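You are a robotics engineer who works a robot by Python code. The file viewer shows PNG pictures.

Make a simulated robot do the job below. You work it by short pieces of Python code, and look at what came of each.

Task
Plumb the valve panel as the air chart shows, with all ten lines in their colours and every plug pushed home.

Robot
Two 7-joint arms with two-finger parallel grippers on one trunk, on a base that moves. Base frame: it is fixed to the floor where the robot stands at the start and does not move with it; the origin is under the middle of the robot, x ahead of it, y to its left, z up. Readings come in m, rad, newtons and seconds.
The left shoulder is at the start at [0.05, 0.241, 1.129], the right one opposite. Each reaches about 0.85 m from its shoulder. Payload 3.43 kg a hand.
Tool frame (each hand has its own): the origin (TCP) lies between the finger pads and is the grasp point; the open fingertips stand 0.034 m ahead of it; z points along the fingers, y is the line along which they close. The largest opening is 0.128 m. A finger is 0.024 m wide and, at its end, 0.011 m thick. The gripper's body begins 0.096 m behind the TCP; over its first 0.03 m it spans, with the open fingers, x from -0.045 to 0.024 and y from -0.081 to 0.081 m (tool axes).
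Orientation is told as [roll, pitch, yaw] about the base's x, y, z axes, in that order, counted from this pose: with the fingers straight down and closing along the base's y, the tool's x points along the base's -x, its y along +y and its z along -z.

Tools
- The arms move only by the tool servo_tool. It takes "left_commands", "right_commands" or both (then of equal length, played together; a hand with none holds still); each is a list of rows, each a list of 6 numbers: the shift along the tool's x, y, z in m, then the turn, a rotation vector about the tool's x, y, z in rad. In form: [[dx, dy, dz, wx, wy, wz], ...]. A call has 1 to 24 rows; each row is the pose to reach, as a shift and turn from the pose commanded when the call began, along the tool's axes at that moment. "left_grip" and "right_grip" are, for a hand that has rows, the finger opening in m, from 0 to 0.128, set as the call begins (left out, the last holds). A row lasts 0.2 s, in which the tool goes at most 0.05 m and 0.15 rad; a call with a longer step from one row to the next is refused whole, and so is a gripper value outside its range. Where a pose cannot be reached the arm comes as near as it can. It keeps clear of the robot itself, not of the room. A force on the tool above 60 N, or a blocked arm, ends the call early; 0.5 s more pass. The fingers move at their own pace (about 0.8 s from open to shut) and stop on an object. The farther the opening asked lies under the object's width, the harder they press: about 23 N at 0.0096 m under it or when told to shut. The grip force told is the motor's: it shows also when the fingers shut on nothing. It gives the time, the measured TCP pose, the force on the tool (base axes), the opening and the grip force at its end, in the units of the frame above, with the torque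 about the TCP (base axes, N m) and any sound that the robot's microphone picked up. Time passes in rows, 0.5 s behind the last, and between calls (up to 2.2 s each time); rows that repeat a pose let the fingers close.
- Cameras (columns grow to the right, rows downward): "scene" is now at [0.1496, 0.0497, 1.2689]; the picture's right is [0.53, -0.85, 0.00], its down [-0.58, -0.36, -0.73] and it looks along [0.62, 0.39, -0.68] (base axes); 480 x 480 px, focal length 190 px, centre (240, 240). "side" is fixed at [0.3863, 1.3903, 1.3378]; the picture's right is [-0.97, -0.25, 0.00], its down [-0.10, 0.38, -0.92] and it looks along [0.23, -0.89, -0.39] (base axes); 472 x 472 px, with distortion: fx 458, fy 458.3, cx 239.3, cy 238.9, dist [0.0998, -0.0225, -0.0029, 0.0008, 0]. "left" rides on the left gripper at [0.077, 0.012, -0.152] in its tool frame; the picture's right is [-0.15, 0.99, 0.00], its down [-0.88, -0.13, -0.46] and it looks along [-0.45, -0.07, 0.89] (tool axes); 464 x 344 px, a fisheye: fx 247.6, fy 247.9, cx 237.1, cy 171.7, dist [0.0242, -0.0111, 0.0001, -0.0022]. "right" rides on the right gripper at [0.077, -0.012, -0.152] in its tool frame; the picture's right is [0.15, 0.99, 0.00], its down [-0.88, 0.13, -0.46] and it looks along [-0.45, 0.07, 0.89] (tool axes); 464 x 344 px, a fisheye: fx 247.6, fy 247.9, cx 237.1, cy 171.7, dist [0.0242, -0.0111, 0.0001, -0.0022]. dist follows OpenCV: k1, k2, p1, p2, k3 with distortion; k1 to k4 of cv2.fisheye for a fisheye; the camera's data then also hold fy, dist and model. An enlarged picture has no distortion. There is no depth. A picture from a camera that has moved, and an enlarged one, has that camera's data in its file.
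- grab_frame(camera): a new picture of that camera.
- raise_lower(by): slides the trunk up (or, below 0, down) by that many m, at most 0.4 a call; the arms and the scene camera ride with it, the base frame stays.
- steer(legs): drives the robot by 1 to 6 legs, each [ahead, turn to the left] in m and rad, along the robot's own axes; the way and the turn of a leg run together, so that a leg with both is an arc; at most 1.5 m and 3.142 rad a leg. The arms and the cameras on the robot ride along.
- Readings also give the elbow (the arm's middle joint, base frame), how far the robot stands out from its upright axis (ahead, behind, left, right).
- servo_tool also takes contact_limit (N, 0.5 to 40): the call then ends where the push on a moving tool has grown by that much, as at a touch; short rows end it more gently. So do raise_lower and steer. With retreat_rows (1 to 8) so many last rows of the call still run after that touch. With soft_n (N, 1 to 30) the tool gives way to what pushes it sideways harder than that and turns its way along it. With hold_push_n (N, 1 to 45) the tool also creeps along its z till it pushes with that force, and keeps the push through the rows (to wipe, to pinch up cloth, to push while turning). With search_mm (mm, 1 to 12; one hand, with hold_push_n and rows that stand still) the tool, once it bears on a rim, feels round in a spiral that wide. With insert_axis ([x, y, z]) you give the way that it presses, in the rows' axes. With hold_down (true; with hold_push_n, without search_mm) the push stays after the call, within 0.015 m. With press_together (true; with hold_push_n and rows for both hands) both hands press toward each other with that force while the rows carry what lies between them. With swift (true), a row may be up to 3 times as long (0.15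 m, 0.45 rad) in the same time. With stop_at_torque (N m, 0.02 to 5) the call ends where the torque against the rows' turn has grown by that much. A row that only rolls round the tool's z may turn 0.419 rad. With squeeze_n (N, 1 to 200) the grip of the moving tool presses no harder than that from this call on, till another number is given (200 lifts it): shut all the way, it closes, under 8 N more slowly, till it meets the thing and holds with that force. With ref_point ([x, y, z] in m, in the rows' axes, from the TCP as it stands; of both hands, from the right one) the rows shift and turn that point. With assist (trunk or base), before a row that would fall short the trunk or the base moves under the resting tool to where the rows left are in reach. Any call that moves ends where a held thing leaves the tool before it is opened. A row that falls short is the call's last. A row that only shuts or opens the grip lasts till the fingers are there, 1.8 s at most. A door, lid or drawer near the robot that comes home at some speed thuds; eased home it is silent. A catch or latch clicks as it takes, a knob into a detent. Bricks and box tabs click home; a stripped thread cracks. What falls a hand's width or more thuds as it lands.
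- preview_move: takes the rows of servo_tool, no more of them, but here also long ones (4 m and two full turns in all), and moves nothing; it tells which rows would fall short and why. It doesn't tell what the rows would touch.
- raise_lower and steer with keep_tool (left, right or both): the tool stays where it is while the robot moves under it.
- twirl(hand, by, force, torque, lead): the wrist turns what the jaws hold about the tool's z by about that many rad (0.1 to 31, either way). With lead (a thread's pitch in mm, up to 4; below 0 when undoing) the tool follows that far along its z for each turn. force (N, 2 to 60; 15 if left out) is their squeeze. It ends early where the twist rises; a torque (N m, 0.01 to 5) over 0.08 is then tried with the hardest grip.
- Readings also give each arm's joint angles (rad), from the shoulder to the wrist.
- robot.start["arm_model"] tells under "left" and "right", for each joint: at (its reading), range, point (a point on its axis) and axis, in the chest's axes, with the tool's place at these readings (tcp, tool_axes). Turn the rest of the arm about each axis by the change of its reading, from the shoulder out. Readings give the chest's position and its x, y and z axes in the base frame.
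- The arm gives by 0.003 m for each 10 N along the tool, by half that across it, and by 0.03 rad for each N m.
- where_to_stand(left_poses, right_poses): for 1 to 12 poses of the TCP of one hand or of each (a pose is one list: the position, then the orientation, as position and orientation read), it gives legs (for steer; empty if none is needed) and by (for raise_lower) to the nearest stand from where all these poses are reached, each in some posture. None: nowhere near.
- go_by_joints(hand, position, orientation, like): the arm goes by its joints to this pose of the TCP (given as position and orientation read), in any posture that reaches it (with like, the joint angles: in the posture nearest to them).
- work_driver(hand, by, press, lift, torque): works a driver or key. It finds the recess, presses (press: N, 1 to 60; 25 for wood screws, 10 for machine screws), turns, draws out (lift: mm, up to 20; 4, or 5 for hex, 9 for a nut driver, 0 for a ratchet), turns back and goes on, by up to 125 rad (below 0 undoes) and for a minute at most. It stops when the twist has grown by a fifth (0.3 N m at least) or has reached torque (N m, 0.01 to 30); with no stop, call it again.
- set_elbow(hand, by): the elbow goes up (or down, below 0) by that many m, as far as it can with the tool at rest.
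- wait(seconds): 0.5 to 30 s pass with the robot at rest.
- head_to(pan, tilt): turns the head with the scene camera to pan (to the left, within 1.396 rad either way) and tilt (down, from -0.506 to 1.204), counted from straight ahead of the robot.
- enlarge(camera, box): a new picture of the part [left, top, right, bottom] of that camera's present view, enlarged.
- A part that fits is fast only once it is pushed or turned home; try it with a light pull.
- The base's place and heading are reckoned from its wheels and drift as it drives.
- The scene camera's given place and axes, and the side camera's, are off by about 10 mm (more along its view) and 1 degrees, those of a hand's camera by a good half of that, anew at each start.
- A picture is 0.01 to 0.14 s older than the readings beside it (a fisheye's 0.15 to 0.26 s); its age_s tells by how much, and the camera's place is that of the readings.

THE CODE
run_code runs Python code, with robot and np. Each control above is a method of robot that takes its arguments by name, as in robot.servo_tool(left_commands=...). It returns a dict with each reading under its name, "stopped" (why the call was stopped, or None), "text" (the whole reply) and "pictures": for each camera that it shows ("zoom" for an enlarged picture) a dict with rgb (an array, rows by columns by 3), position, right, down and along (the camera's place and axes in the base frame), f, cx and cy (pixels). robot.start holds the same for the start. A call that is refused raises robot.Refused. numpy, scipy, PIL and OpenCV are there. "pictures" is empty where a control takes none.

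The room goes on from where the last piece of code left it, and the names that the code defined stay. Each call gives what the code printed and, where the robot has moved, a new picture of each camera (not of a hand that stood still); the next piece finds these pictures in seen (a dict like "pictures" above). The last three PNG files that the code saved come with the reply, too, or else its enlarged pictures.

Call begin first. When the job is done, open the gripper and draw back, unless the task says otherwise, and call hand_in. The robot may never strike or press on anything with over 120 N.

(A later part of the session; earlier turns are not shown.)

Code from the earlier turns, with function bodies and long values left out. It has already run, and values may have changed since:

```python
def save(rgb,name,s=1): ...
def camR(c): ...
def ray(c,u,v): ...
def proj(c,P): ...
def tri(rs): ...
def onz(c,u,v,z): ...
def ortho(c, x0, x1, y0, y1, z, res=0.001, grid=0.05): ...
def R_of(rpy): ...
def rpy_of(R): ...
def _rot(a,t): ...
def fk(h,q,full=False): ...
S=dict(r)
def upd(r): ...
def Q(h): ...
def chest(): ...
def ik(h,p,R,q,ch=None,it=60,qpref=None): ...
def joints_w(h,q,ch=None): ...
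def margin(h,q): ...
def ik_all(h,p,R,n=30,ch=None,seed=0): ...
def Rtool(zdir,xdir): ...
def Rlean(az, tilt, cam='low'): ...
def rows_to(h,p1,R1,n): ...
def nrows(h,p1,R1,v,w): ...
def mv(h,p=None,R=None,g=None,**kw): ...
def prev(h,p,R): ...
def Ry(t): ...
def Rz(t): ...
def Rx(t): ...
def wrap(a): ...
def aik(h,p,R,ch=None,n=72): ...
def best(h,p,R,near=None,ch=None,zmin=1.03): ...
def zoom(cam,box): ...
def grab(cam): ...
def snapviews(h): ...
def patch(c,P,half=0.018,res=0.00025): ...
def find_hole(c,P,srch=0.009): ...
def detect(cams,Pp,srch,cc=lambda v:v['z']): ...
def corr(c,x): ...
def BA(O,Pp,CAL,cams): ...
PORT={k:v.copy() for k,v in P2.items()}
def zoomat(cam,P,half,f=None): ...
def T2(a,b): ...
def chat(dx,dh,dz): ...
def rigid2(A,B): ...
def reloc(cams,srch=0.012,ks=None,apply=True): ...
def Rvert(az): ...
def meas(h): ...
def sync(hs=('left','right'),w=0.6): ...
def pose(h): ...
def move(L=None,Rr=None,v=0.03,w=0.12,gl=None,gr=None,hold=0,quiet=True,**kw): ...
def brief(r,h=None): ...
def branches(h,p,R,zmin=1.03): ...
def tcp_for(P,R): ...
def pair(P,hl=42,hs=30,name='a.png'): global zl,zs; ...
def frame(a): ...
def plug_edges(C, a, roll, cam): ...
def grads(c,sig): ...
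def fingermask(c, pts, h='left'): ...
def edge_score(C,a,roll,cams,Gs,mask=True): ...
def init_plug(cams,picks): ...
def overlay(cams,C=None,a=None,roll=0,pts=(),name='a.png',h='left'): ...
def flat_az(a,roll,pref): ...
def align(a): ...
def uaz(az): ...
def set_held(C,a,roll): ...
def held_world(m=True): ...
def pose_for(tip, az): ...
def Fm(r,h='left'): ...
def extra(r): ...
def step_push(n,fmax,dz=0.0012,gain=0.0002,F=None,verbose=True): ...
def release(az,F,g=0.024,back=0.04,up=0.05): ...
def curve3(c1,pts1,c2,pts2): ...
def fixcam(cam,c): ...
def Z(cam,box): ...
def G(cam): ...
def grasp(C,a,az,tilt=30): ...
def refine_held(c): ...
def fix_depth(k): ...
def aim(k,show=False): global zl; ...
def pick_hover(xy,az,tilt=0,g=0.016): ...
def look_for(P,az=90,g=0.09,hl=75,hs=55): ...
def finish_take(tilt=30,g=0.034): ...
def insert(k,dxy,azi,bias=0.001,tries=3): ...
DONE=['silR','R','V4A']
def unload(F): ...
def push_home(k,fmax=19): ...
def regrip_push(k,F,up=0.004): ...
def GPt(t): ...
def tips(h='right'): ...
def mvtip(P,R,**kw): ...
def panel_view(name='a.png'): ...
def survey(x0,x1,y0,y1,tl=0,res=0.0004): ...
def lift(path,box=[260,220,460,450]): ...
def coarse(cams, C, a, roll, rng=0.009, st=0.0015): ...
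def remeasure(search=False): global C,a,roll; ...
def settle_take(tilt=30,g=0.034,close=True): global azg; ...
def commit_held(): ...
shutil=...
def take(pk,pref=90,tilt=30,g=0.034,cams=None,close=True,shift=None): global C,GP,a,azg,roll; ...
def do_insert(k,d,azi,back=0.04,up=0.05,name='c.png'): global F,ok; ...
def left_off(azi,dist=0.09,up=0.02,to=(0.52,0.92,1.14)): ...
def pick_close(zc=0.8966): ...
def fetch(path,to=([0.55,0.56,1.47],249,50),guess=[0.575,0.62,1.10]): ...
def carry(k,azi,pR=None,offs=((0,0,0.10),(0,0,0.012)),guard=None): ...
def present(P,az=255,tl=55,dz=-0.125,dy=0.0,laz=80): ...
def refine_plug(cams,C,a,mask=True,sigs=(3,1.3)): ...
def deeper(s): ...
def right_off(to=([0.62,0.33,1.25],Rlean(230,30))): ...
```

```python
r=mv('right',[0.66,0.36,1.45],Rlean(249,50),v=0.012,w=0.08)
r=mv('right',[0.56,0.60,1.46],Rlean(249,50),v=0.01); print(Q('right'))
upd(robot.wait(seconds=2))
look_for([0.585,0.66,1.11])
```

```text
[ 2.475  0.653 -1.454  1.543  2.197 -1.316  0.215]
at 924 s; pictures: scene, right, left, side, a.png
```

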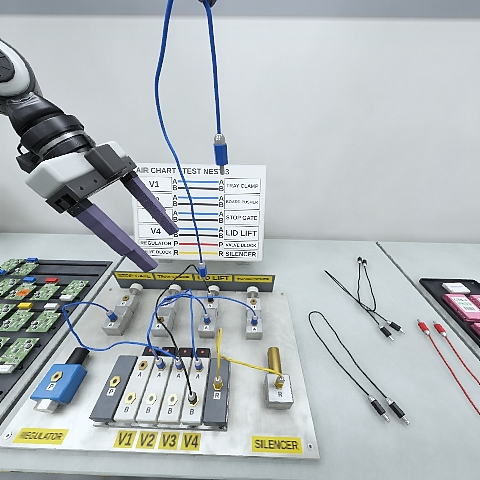

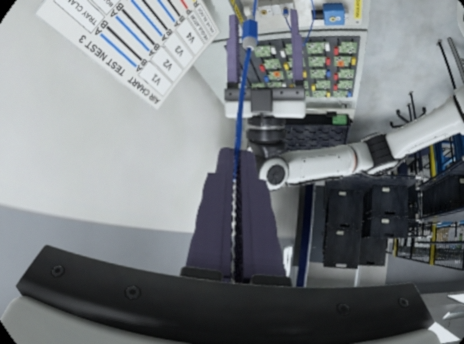

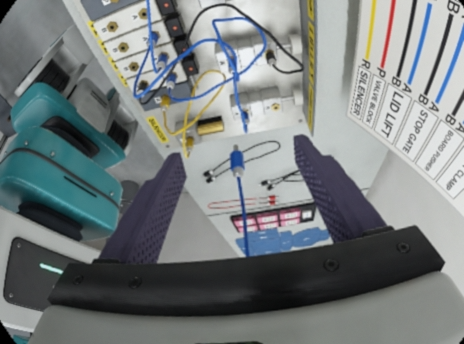

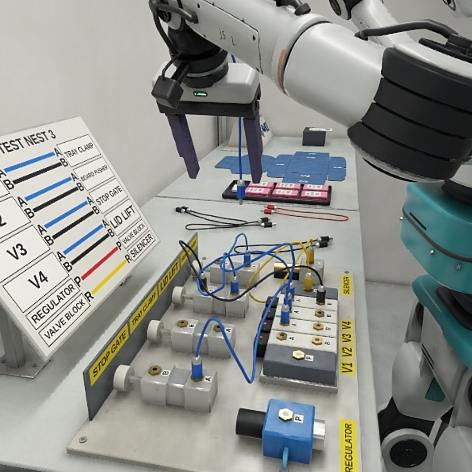

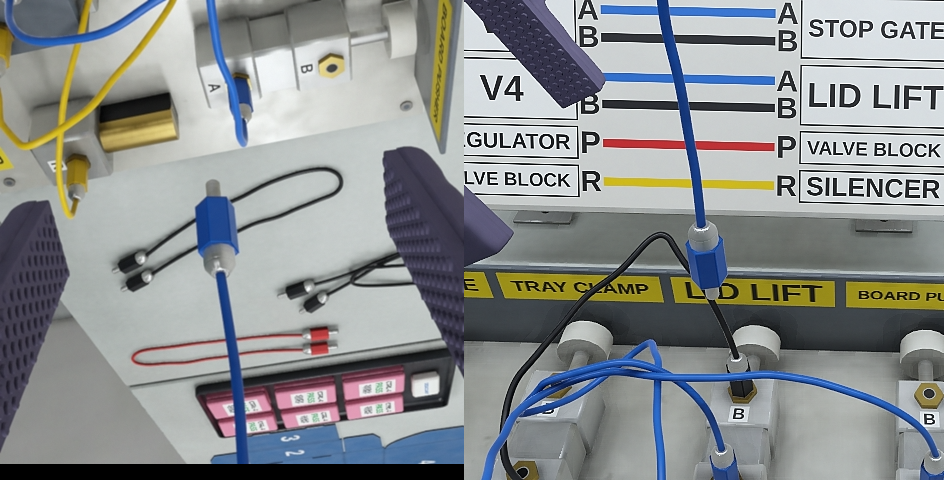

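```python
if take((((212,184),(222,271)),((712,295),(701,227))),pref=95):
    k='trayA'; azi=100
    if carry(k,azi,([0.58,0.72,1.245],Rlean(255,50)),offs=((0,0.04,0.13),(0,0.04,0.012),(0,0,0.012)),guard=4):
        d,okh=aim(k,True)
```

```text
L 0.0422 [0.5795 0.6583 1.1046] [ 0.1 -0.1  0.6] [-0.019  -0.0164 -0.9997] sc 10.8
right force [ 0.2  -0.24  0.09]
az 105
[0.5772 0.6591 1.1051] [-2.3  0.8  0.6] [-0.013   0.004  -0.9999] sc 10.3 az 105
[0.5771 0.6592 1.1052] [-0.1  0.1  0.1] [-0.0136  0.0037 -0.9999] sc 10.4 az 105
grip 0.0127 23.1 [ 0.09  0.14 -0.04]
{'C': array([0.0032, 0.    , 0.0291]), 'a': array([ 0.5014, -0.0034,  0.8652])}
in-hand [ 0.8882  0.0727 -0.5352]
right-plug [-0.0177 -0.0584  0.3547]
held [0.0032 0.     0.0291] corner margin 2.3 mm
l p[0.5764 0.7996 0.9743] F[-0.5, 0.3, 0.6] w0.0127 g22.9 | r p[0.5827 0.7216 1.2427] F[0.0, 0.0, -0.3] w0.0029 g23.2  ['left_mean force: [0.12, -0.39, -0.23]', 'right_mean force: [0.06, -0.65, -0.41]']
aim trayA fit [ 0.4 -0.1  0.5] hole-map [ 0.6 -1.2  0. ] hole-tip [  0.4   0.3 -11.5]
at 945 s; pictures: scene, right, left, side, b.png, a.png
```

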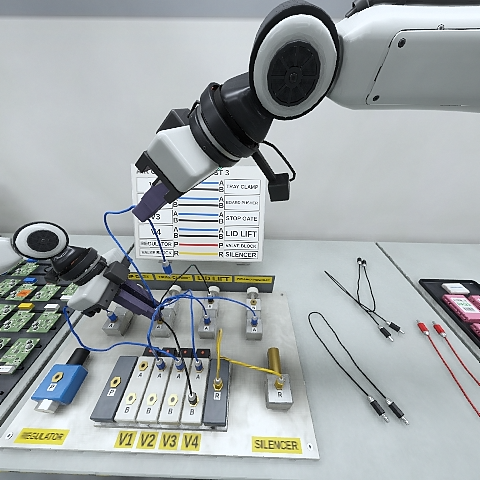

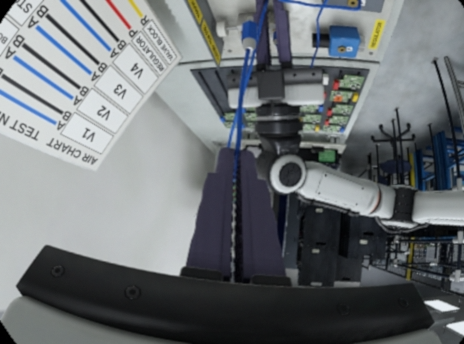

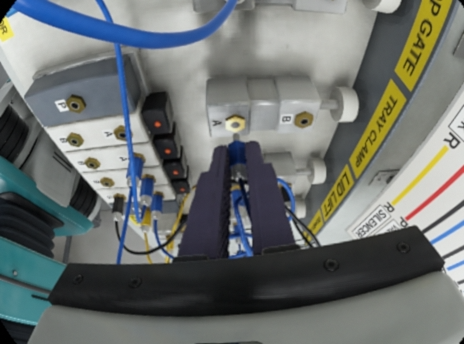

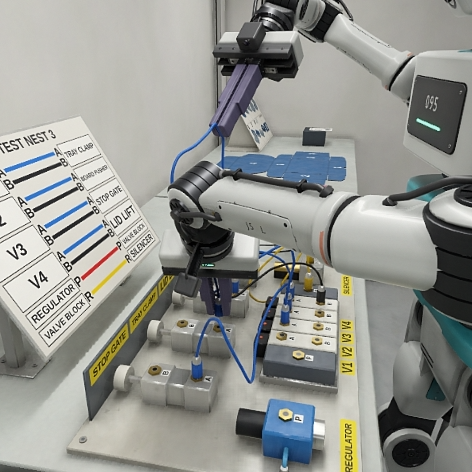

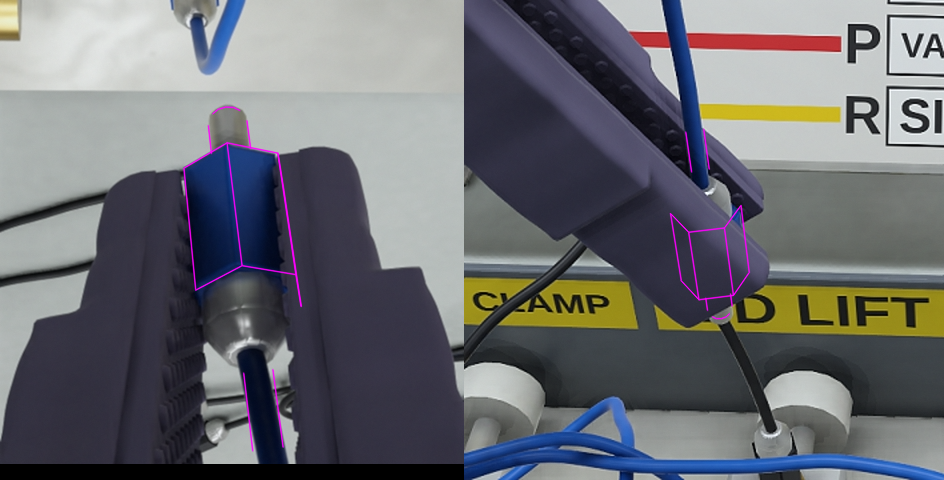

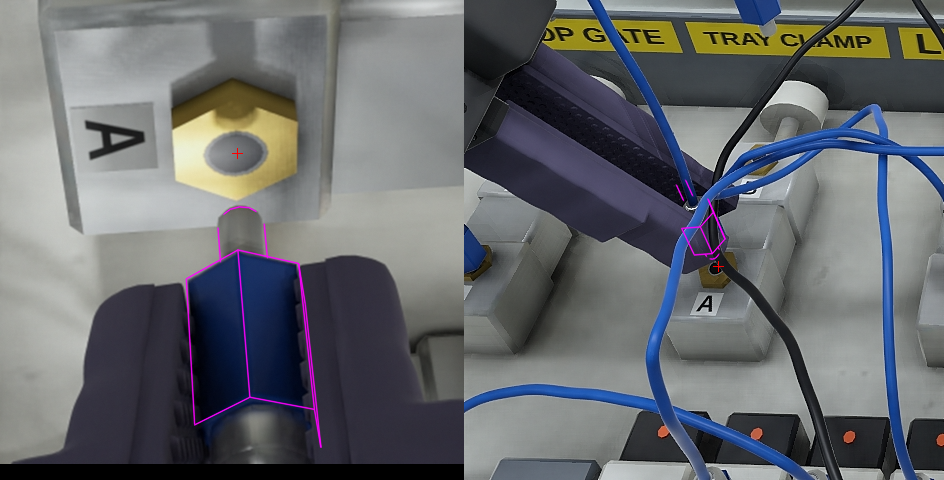

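```python
if do_insert(k,d,azi,back=0.04,up=0.07):
    present([0.50,0.74,1.235],laz=115,az=240,dz=-0.145)
```

```text
-2.9:0,0,0 -2.1:0,0,0 0.6:-1,1,2 0.8:-3,0,3 1.6:-2,1,4 4.2:0,0,3 4.1:0,1,5 4.4:0,1,6 6.0:0,1,8 6.5:-1,1,10 6.6:-1,1,11 8.1:-2,0,13 8.1:-1,-1,13 10.6:-1,-2,10*['heard: snap'] 10.7:-1,0,12 10.8:-1,0,16
snap True tip-port [ -0.3   0.8 -10.8]
release at [ 1.97 -0.11  3.1 ]
r p[0.5008 0.7397 1.2332] F[0.3, -1.0, 0.8] w0.0029 g22.9  
  err {'right': array([ 0.0008, -0.0003, -0.0018,  0.0055])}
at 975 s; pictures: scene, right, left, side, c.png, a.png
```

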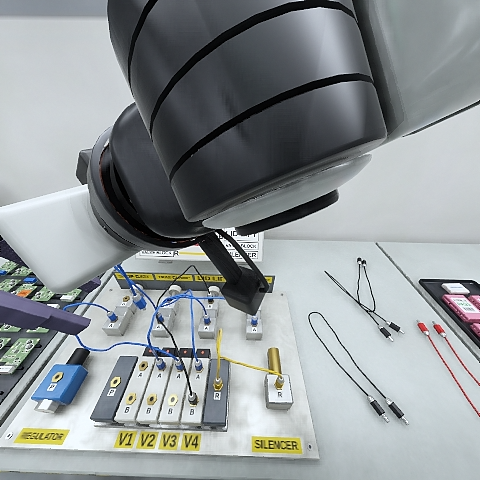

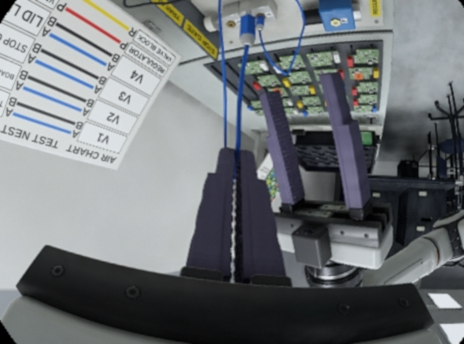

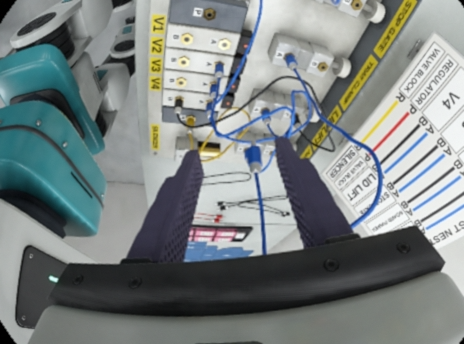

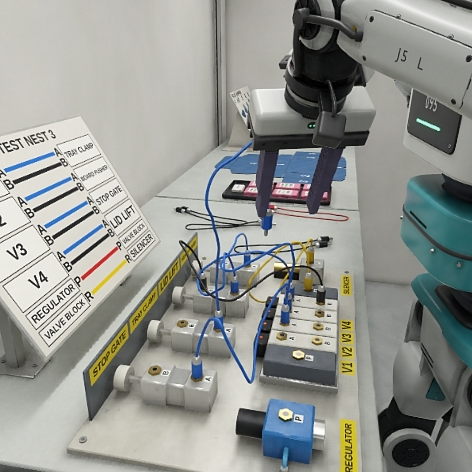

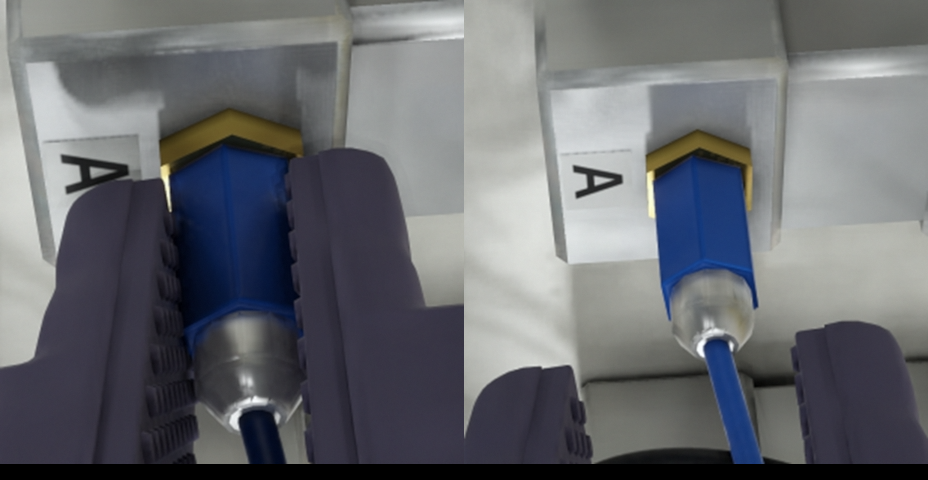

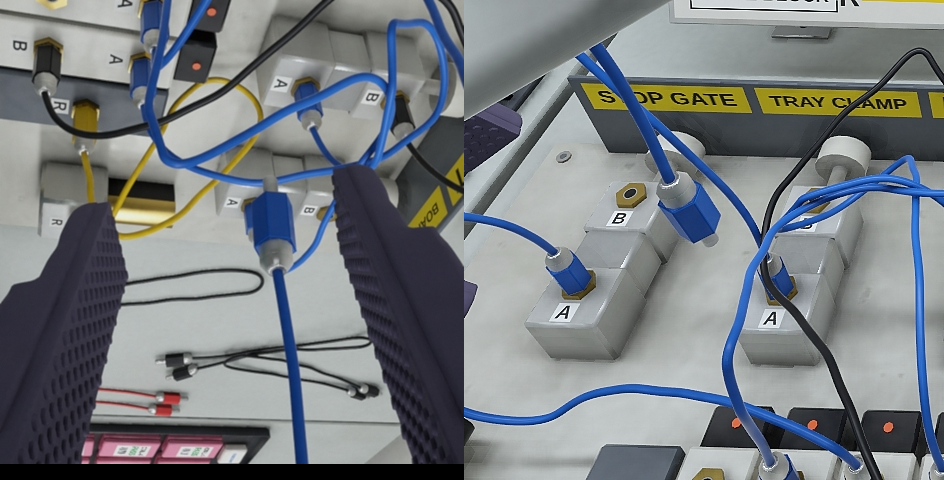

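```python
got=take((((269,181),(278,271)),((712,242),(671,178))),pref=100,tilt=35)
```

```text
L 0.0436 [0.5117 0.7519 1.092 ] [0.  0.2 0.9] [ 0.0336 -0.045  -0.9984] sc 10.3
right force [0.09 0.21 0.2 ]
az 124
[0.512  0.7524 1.0907] [ 0.4  0.5 -1.4] [ 0.0444 -0.0406 -0.9982] sc 9.9 az 126
grip 0.0129 23.3 [ 0.08 -0.05  0.08]
{'C': array([0.002 , 0.    , 0.0318]), 'a': array([ 0.5705, -0.0018,  0.8213])}
in-hand [ 0.7178 -0.0215 -0.0506]
right-plug [-0.0113 -0.0126  0.1425]
held [0.002  0.     0.0319] corner margin 3.5 mm
at 983 s; pictures: scene, left, side, a.png, b.png
```

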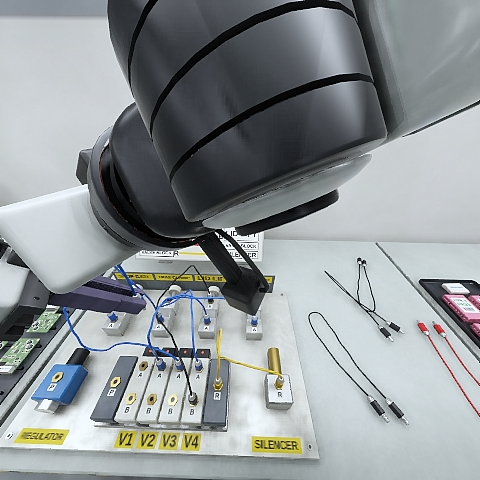

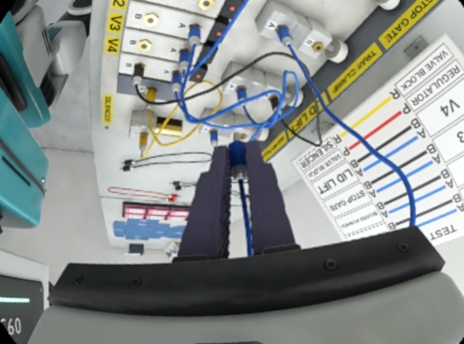

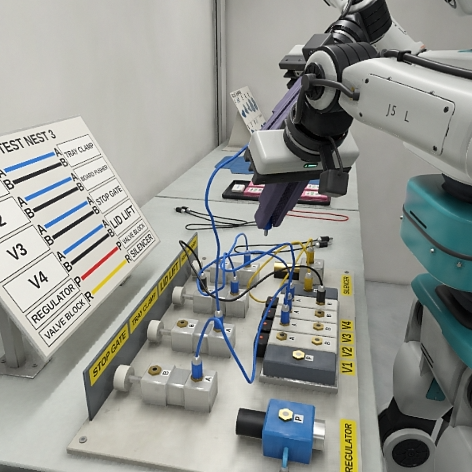

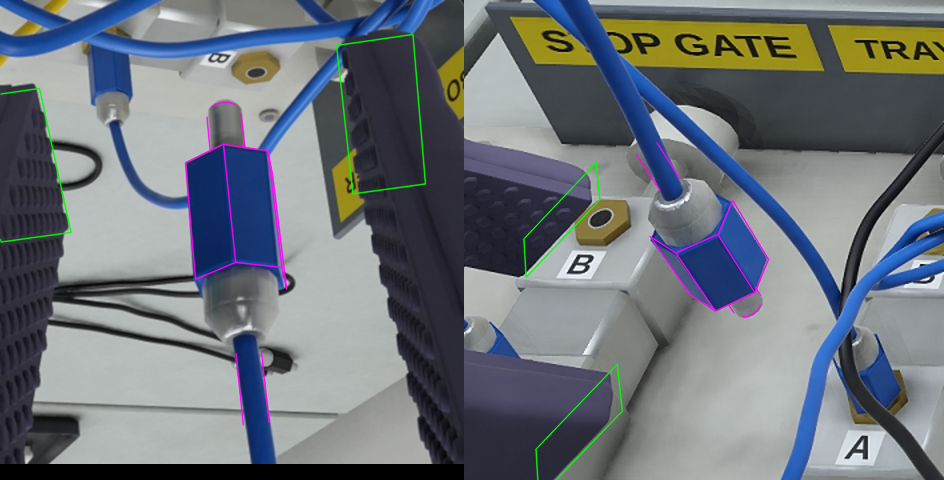

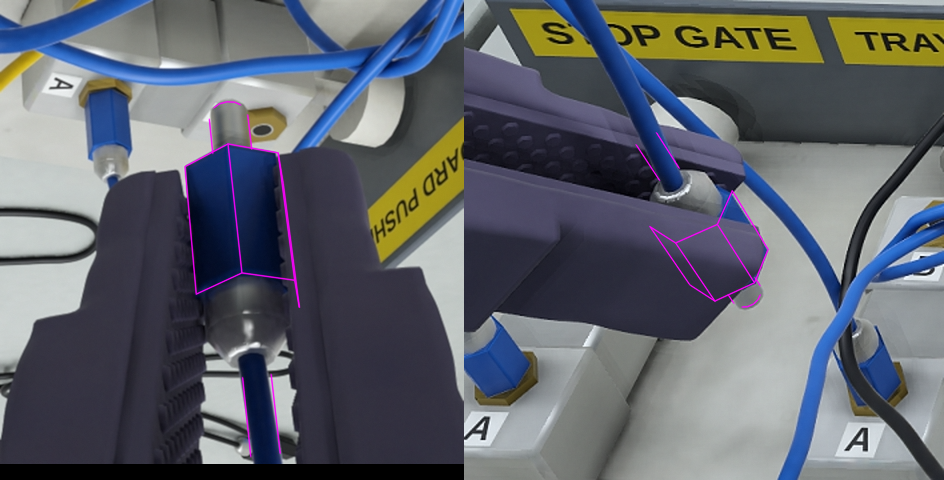

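```python
def right_off2(az=265):
    r=mv('right',g=0.045,hold=4); p,R_=pose('right')
    for t in range(3):
        r=mv('right',p+uaz(az)*0.08+[0,0,0.01],R_,v=0.01,contact_limit=4)
        if not r['stopped']: break
        upd(robot.wait(seconds=0.5))
        if np.linalg.norm(Fm(S,'right'))>1.5: return False
    r=mv('right',p+uaz(az)*0.16+[0.04,0,0.03],R_,v=0.01,contact_limit=4)
    if r['stopped']: return False
    r=mv('right',[0.62,0.33,1.25],Rlean(230,30)); return True
if right_off2(262):
    k='V1A'; azi=100
    if carry(k,azi,offs=((-0.045,0.0,0.13),(-0.045,0.0,0.012),(0,0,0.012)),guard=4):
        d,okh=aim(k,True)
```

```text
l p[0.4745 0.8008 0.9754] F[-0.5, -0.3, -0.6] w0.0129 g23.4 | r p[0.6218 0.3306 1.2501] F[0.0, 0.4, 0.8] w0.0456 g0.0  ['left_mean force: [0.68, -0.12, 0.24]', 'right_mean force: [0.35, -0.03, 0.46]']
aim V1A fit [ 0.9 -0.2 -0.6] hole-map [ 0.1 -0.7  0. ] hole-tip [ -1.7  -2.2 -11.9]
at 1005 s; pictures: scene, right, left, side, a.png
```

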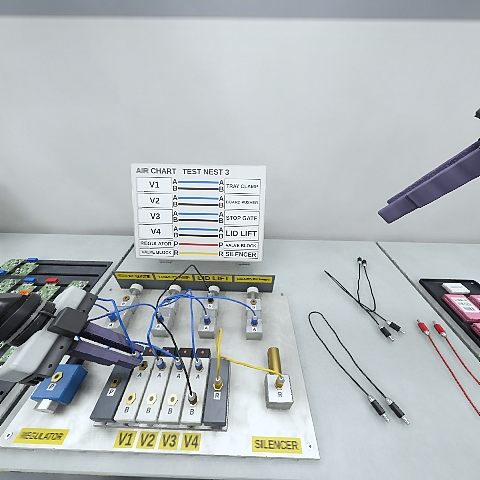

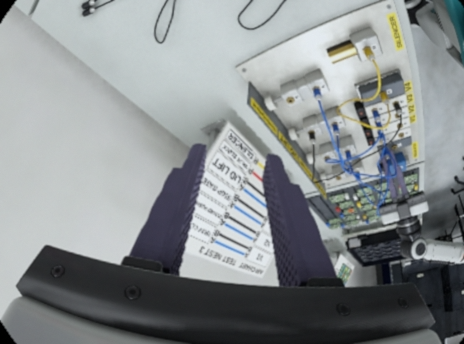

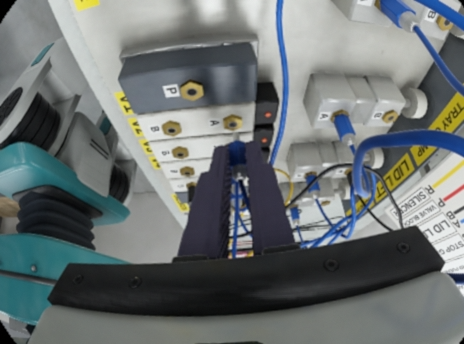

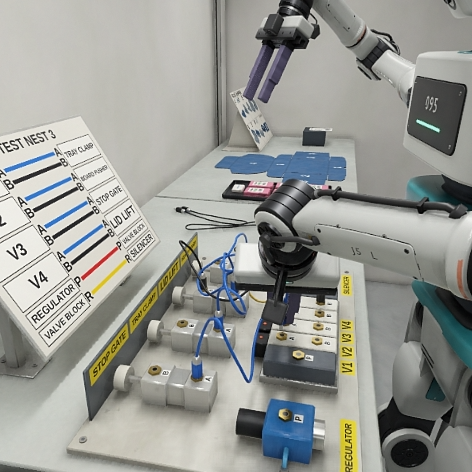

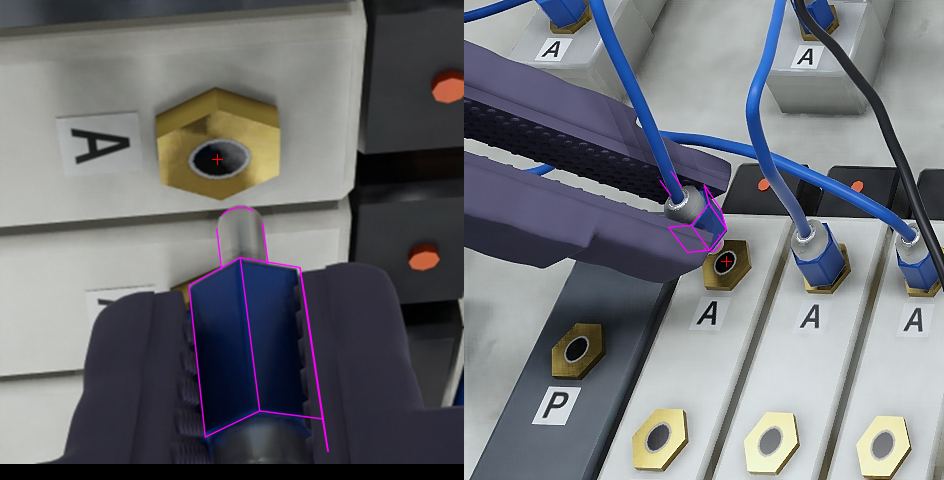

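```python
if do_insert(k,d,azi,back=0.05,up=0.04):
    left_off(100,dist=0.04,up=0.04,to=(0.50,0.93,1.16)); panel_view()
print(DONE)
```

```text
-4.6:0,0,0 -2.1:0,0,0 -1.5:-1,0,1 0.7:-2,1,2 2.2:-1,1,4 3.1:-1,0,3 3.5:-1,1,4 4.8:0,1,5 6.3:0,1,8 6.4:0,0,8 6.1:0,1,11 7.8:-2,2,13 9.7:-2,0,10*['heard: snap'] 10.9:0,0,10 11.0:-1,1,14 11.0:-1,2,19
snap True tip-port [  0.8   1.1 -11. ]
release at [ 1.02 -0.9   3.11]
['silR', 'R', 'V4A', 'lidA', 'V4B', 'lidB', 'V3A', 'stopA', 'bpA', 'V2A', 'trayA', 'V1A']
at 1031 s; pictures: scene, left, side, c.png, a.png
```

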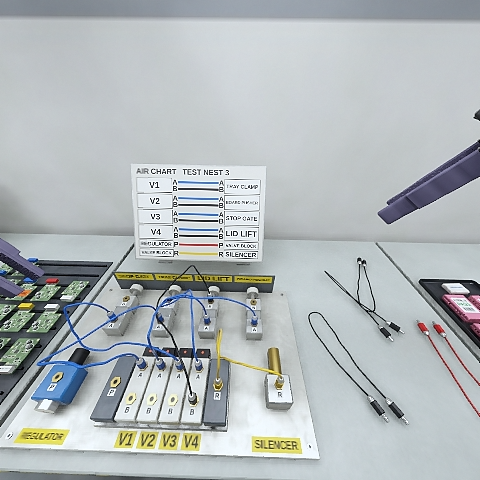

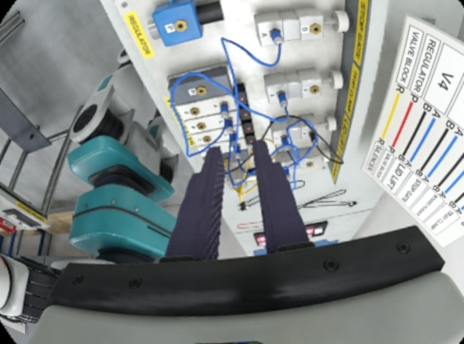

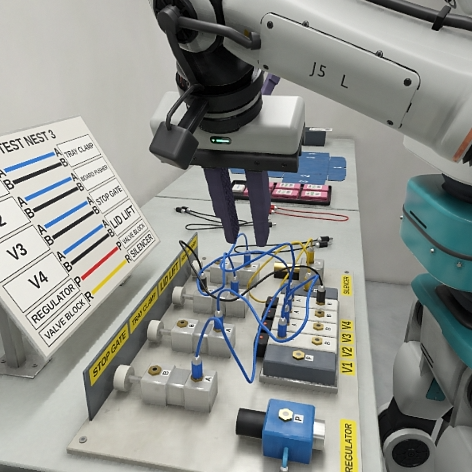

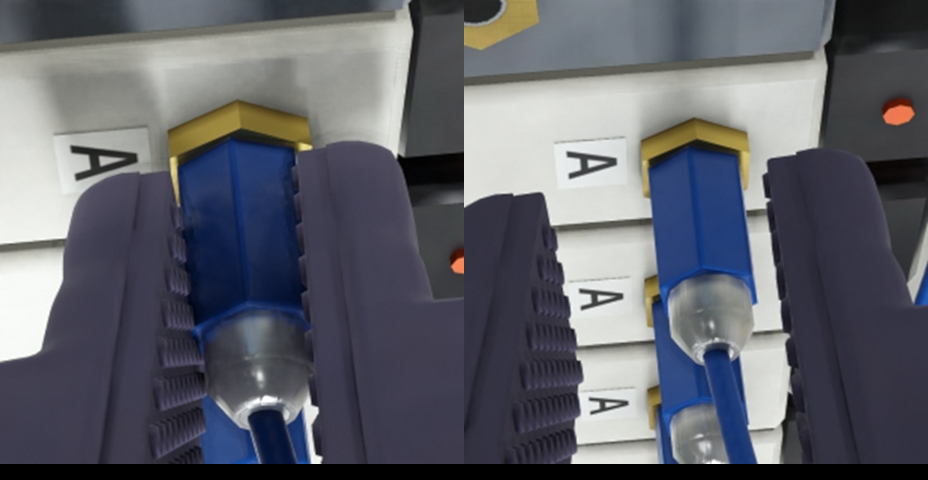

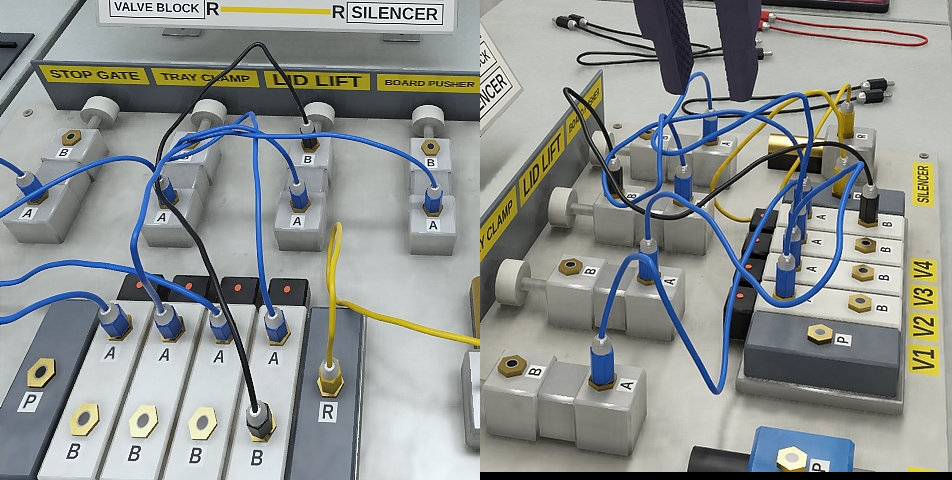

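```python
print(PORT)
sync(); survey(0.38,0.98,0.0,0.48,tl=0,res=0.0007)
```

```text
{'regP': array([0.4407, 0.9464, 0.9132]), 'P': array([0.4436, 0.8243, 0.9127]), 'R': array([0.4563, 0.6191, 0.9129]), 'silR': array([0.4687, 0.4983, 0.9131]), 'V1A': array([0.4764, 0.7832, 0.9129]), 'V2A': array([0.4788, 0.7436, 0.9132]), 'V3A': array([0.4813, 0.7037, 0.9131]), 'V4A': array([0.4837, 0.664 , 0.9132]), 'V1B': array([0.4214, 0.7799, 0.9127]), 'V2B': array([0.4238, 0.74  , 0.9127]), 'V3B': array([0.4263, 0.7   , 0.9125]), 'V4B': array([0.4288, 0.6602, 0.9124]), 'stopA': array([0.5717, 0.9095, 0.9138]), 'stopB': array([0.6335, 0.9132, 0.9139]), 'trayA': array([0.579 , 0.7895, 0.9129]), 'trayB': array([0.641 , 0.7935, 0.9131]), 'lidA': array([0.5862, 0.6701, 0.9133]), 'lidB': array([0.6481, 0.6737, 0.9134]), 'bpA': array([0.5933, 0.5504, 0.9138]), 'bpB': array([0.6551, 0.5542, 0.9136])}
at 1035 s; pictures: scene, right, side, a.png
```

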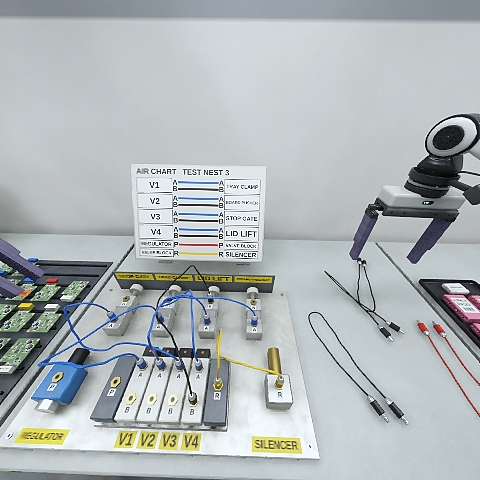

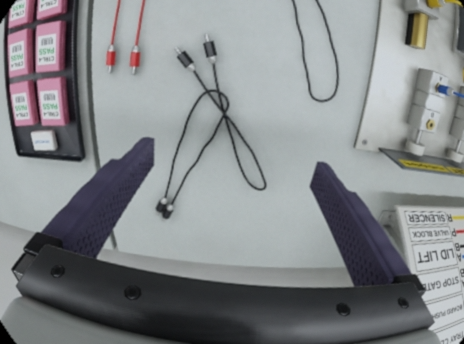

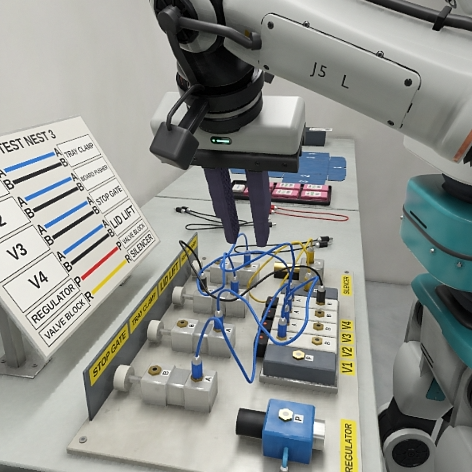

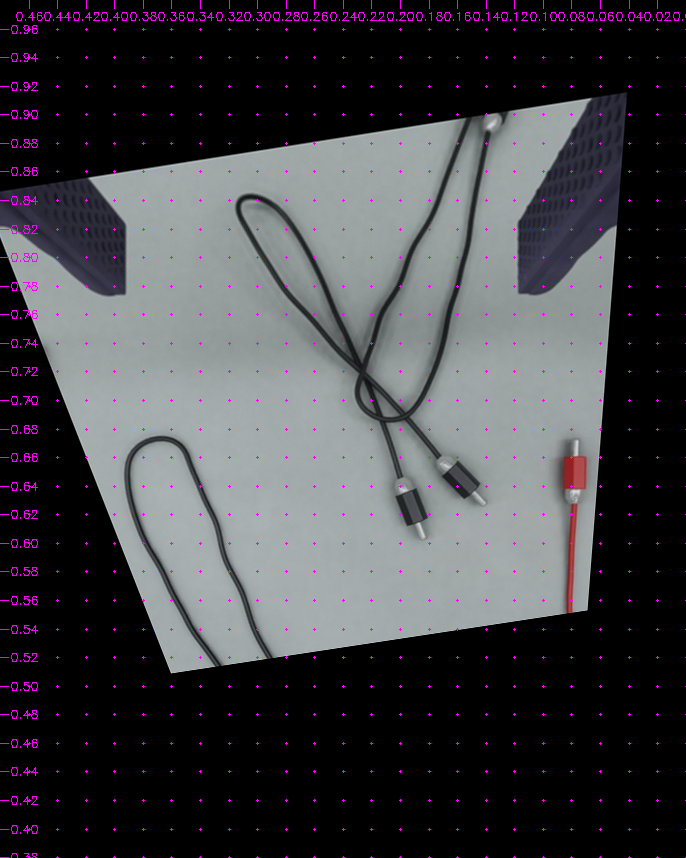

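```python
survey(0.40,0.70,0.18,0.44,tl=0,res=0.0004)
```

```text
at 1036 s; pictures: scene, right, side, a.png
```

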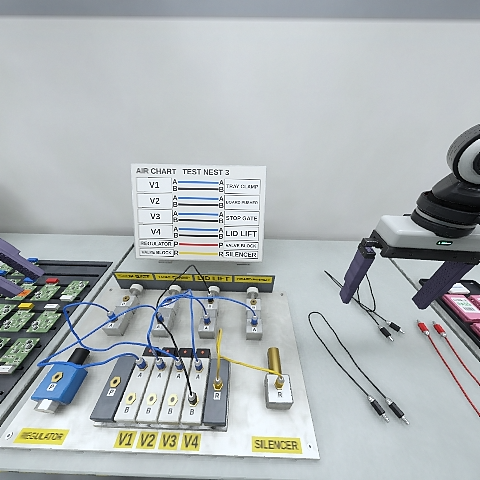

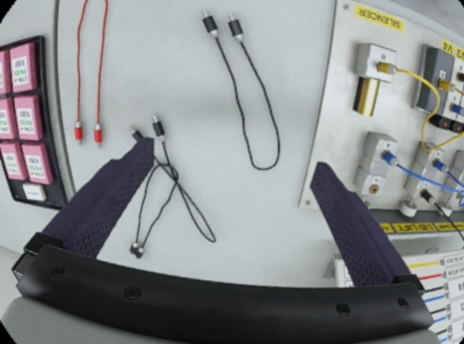

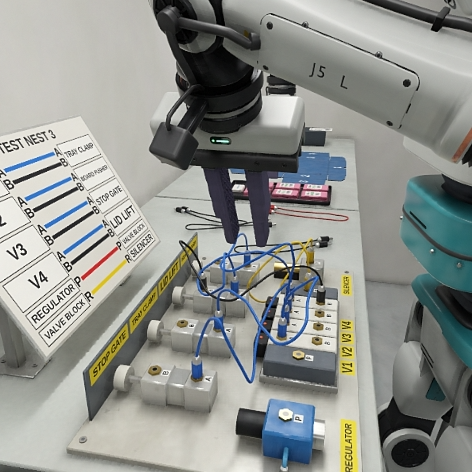

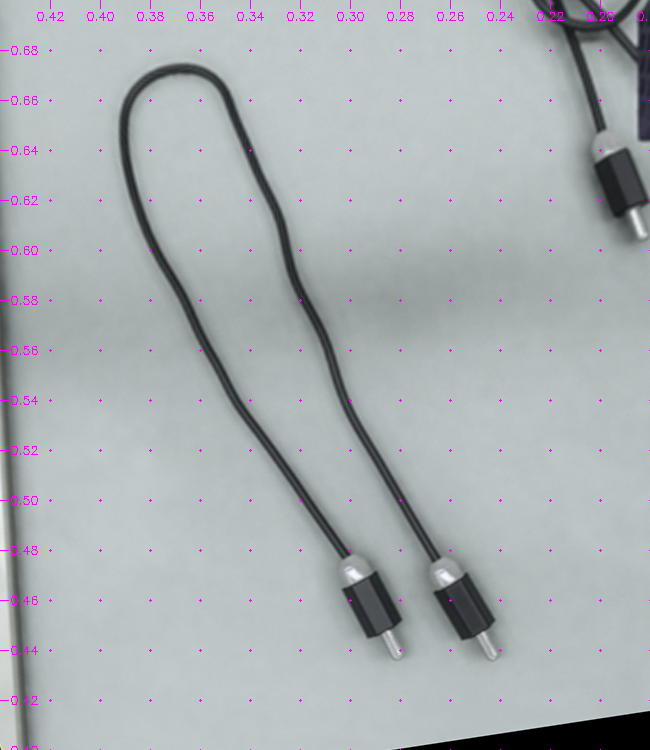

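```python
z=pick_hover((0.550,0.3055),200,g=0.02)
shutil.copy('a.png','c.png')
overlay([zoomat('left',[0.46,0.77,0.96],70),zoomat('scene',[0.46,0.78,0.96],100),Z('side',[220,240,350,390])],h=None)
```

```text
[ 1.806  1.346 -2.169  2.222  1.384 -1.25   0.799]
at 1039 s; pictures: scene, right, side, c.png, a.png
```

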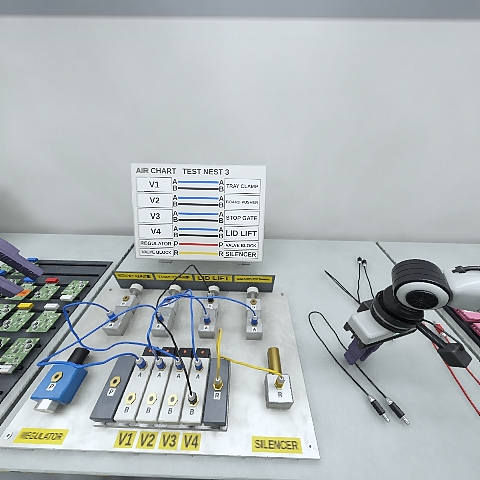

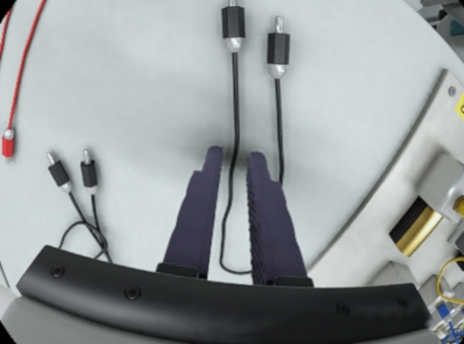

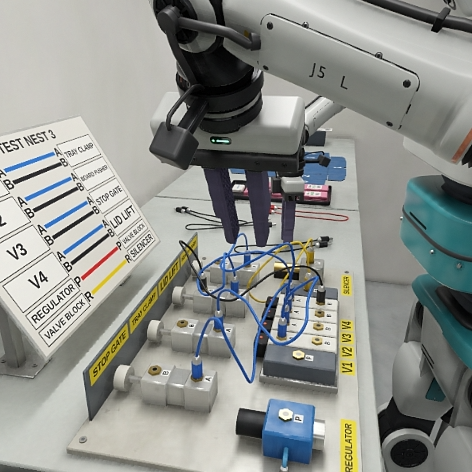

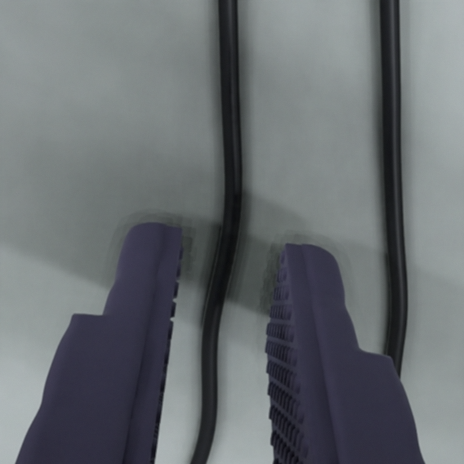

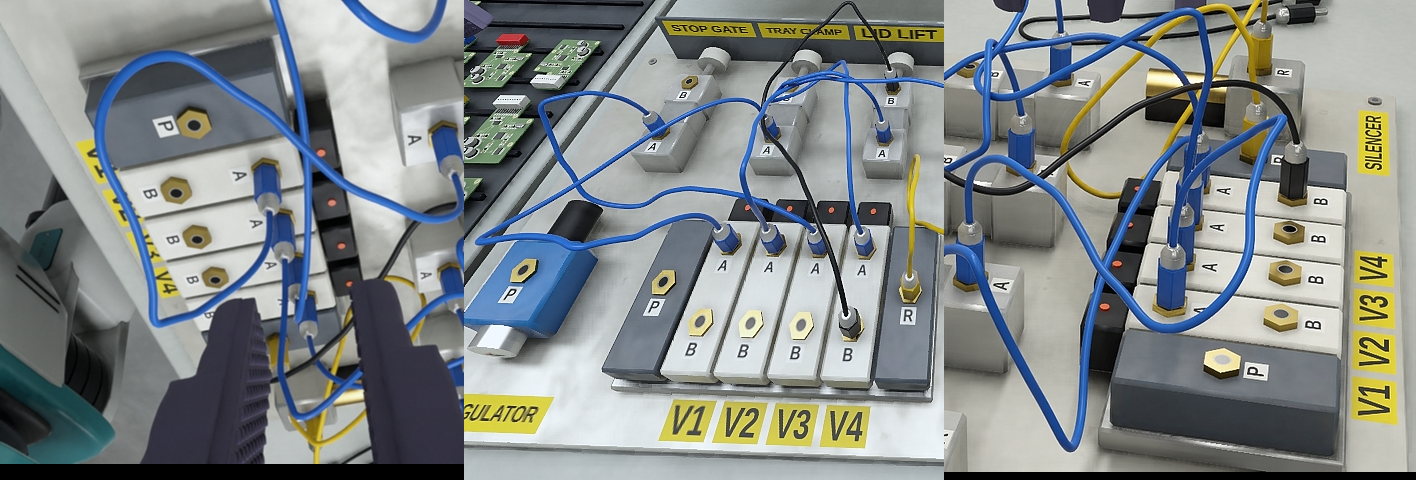

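```python
def ray_(c,uv):
    d=np.array(c['along'])+np.array(c['right'])*(uv[0]-c['cx'])/c['f']+np.array(c['down'])*(uv[1]-c['cy'])/c['f']; return np.array(c['position']),d/np.linalg.norm(d)
def tri_(obs):
    A=np.zeros((3,3));b=np.zeros(3)
    for c,uv in obs:
        o,d=ray_(c,uv); M=np.eye(3)-np.outer(d,d); A+=M; b+=M@o
    X=np.linalg.solve(A,b); return np.round(X,3),[round(float(np.linalg.norm(np.cross(X-ray_(c,uv)[0],ray_(c,uv)[1]))),4) for c,uv in obs]
c1,c2,c3=zoomat('left',[0.46,0.77,0.96],70),zoomat('scene',[0.46,0.78,0.96],100),Z('side',[220,240,350,390])
print(tri_([(c1,(155,322)),(c2,(580-464,245)),(c3,(1283-944,118))]))
print(tri_([(c1,(160,58)),(c2,(472-464,240)),(c3,(1170-944,328))]))
if pick_close():
    fetch([([0.56,0.33,1.10],215,10),([0.60,0.36,1.30],235,30),([0.64,0.40,1.45],249,50)],to=([0.55,0.56,1.46],249,50),guess=[0.575,0.62,1.10])
```

```text
(array([0.425, 0.817, 1.04 ]), [0.0013, 0.0011, 0.0022])
(array([0.448, 0.923, 0.999]), [0.0115, 0.0143, 0.0042])
touch at [0.5487 0.3061 0.8947] True
r p[0.5493 0.3053 0.9438] F[0.2, 0.2, -0.3] w0.0032 g23.1  
r p[0.5612 0.3296 1.0977] F[0.2, -0.5, -0.3] w0.0032 g22.4  
r p[0.6003 0.3596 1.2994] F[0.7, 0.3, -0.3] w0.0032 g23.3  
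r p[0.6394 0.3991 1.4505] F[-0.2, 0.0, -0.5] w0.0032 g22.6  
[ 2.499  0.77  -1.447  1.618  2.236 -1.36   0.199]
at 1066 s; pictures: scene, right, left, side, c.png, a.png
```

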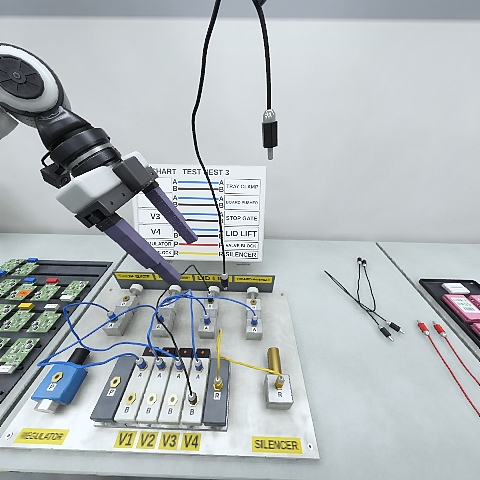

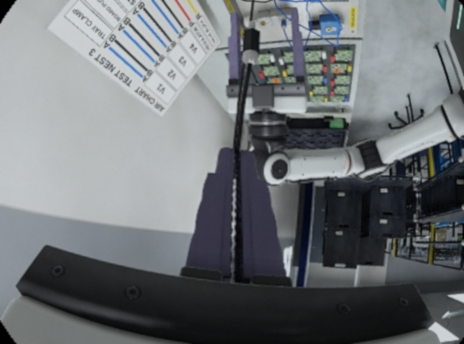

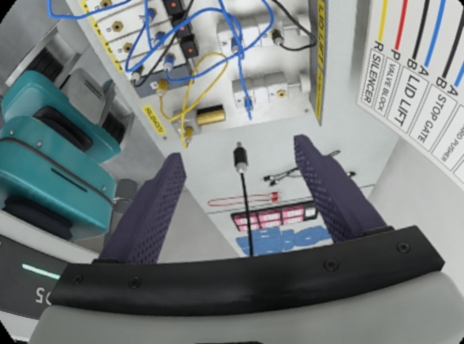

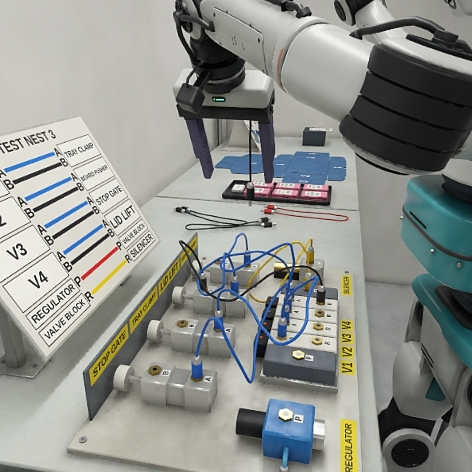

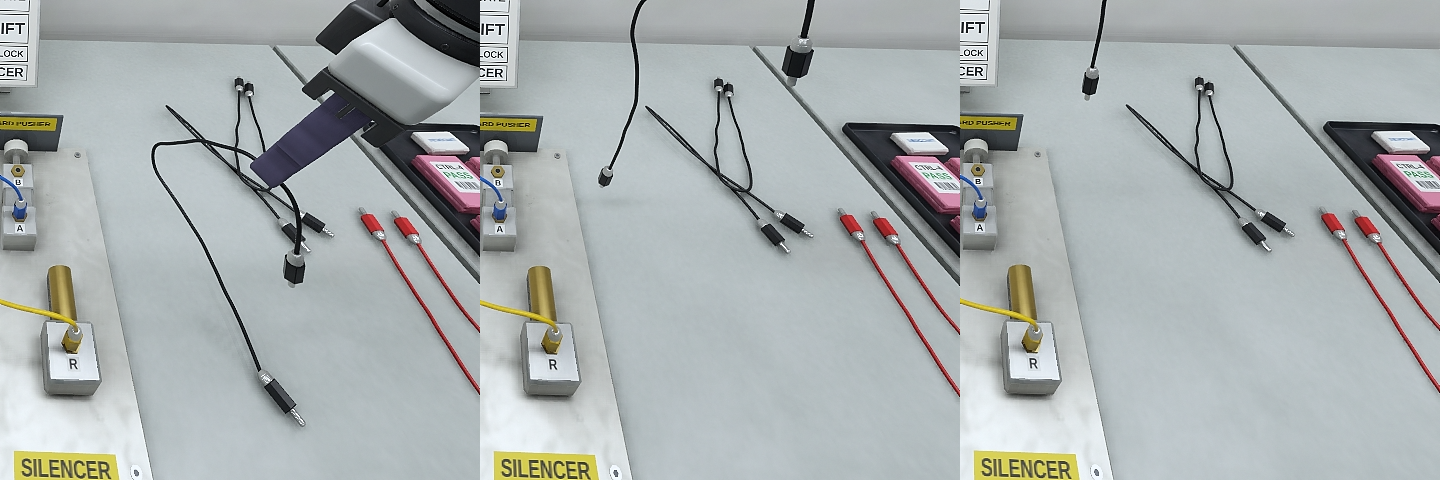

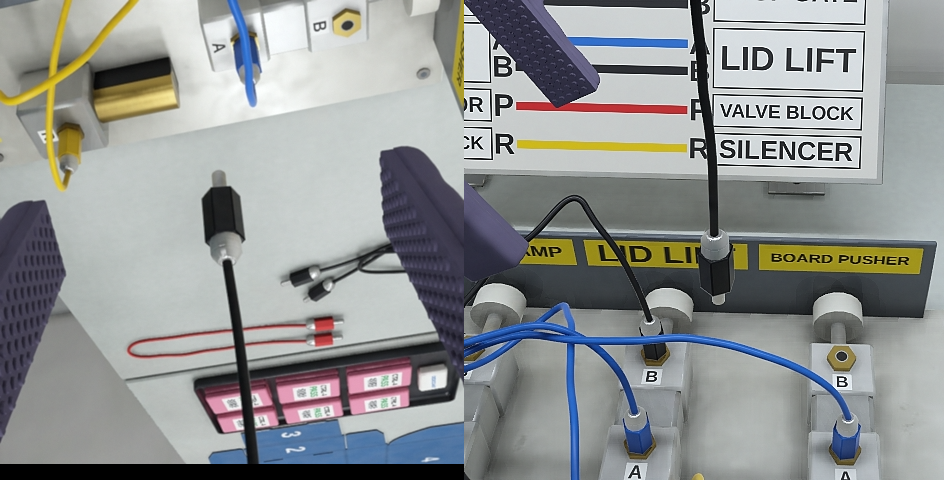

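```python
print(take((((219,173),(228,260)),((719,303),(714,232))),pref=90,tilt=30))
```

```text
L 0.0452 [0.5731 0.6153 1.0886] [-0.  -0.2  1.2] [-0.0106 -0.004  -0.9999] sc 10.8
right force [ 0.19  0.15 -0.3 ]
az 112
[0.5721 0.6168 1.0881] [-1.   1.5 -0.4] [-0.0086  0.0016 -1.    ] sc 10.4 az 111
[0.5721 0.6168 1.0881] [ 0.   0.1 -0. ] [-0.0082  0.0022 -1.    ] sc 10.3 az 111
grip 0.0129 23.3 [-0.04  0.02 -0.1 ]
{'C': array([0.0022, 0.    , 0.0314]), 'a': array([0.496 , 0.0044, 0.8683])}
in-hand [ 0.8994  0.4586 -0.7919]
right-plug [-0.022  -0.0583  0.3722]
held [0.0018 0.     0.0312] corner margin 3.5 mm
True
at 1075 s; pictures: scene, left, side, a.png, b.png
```

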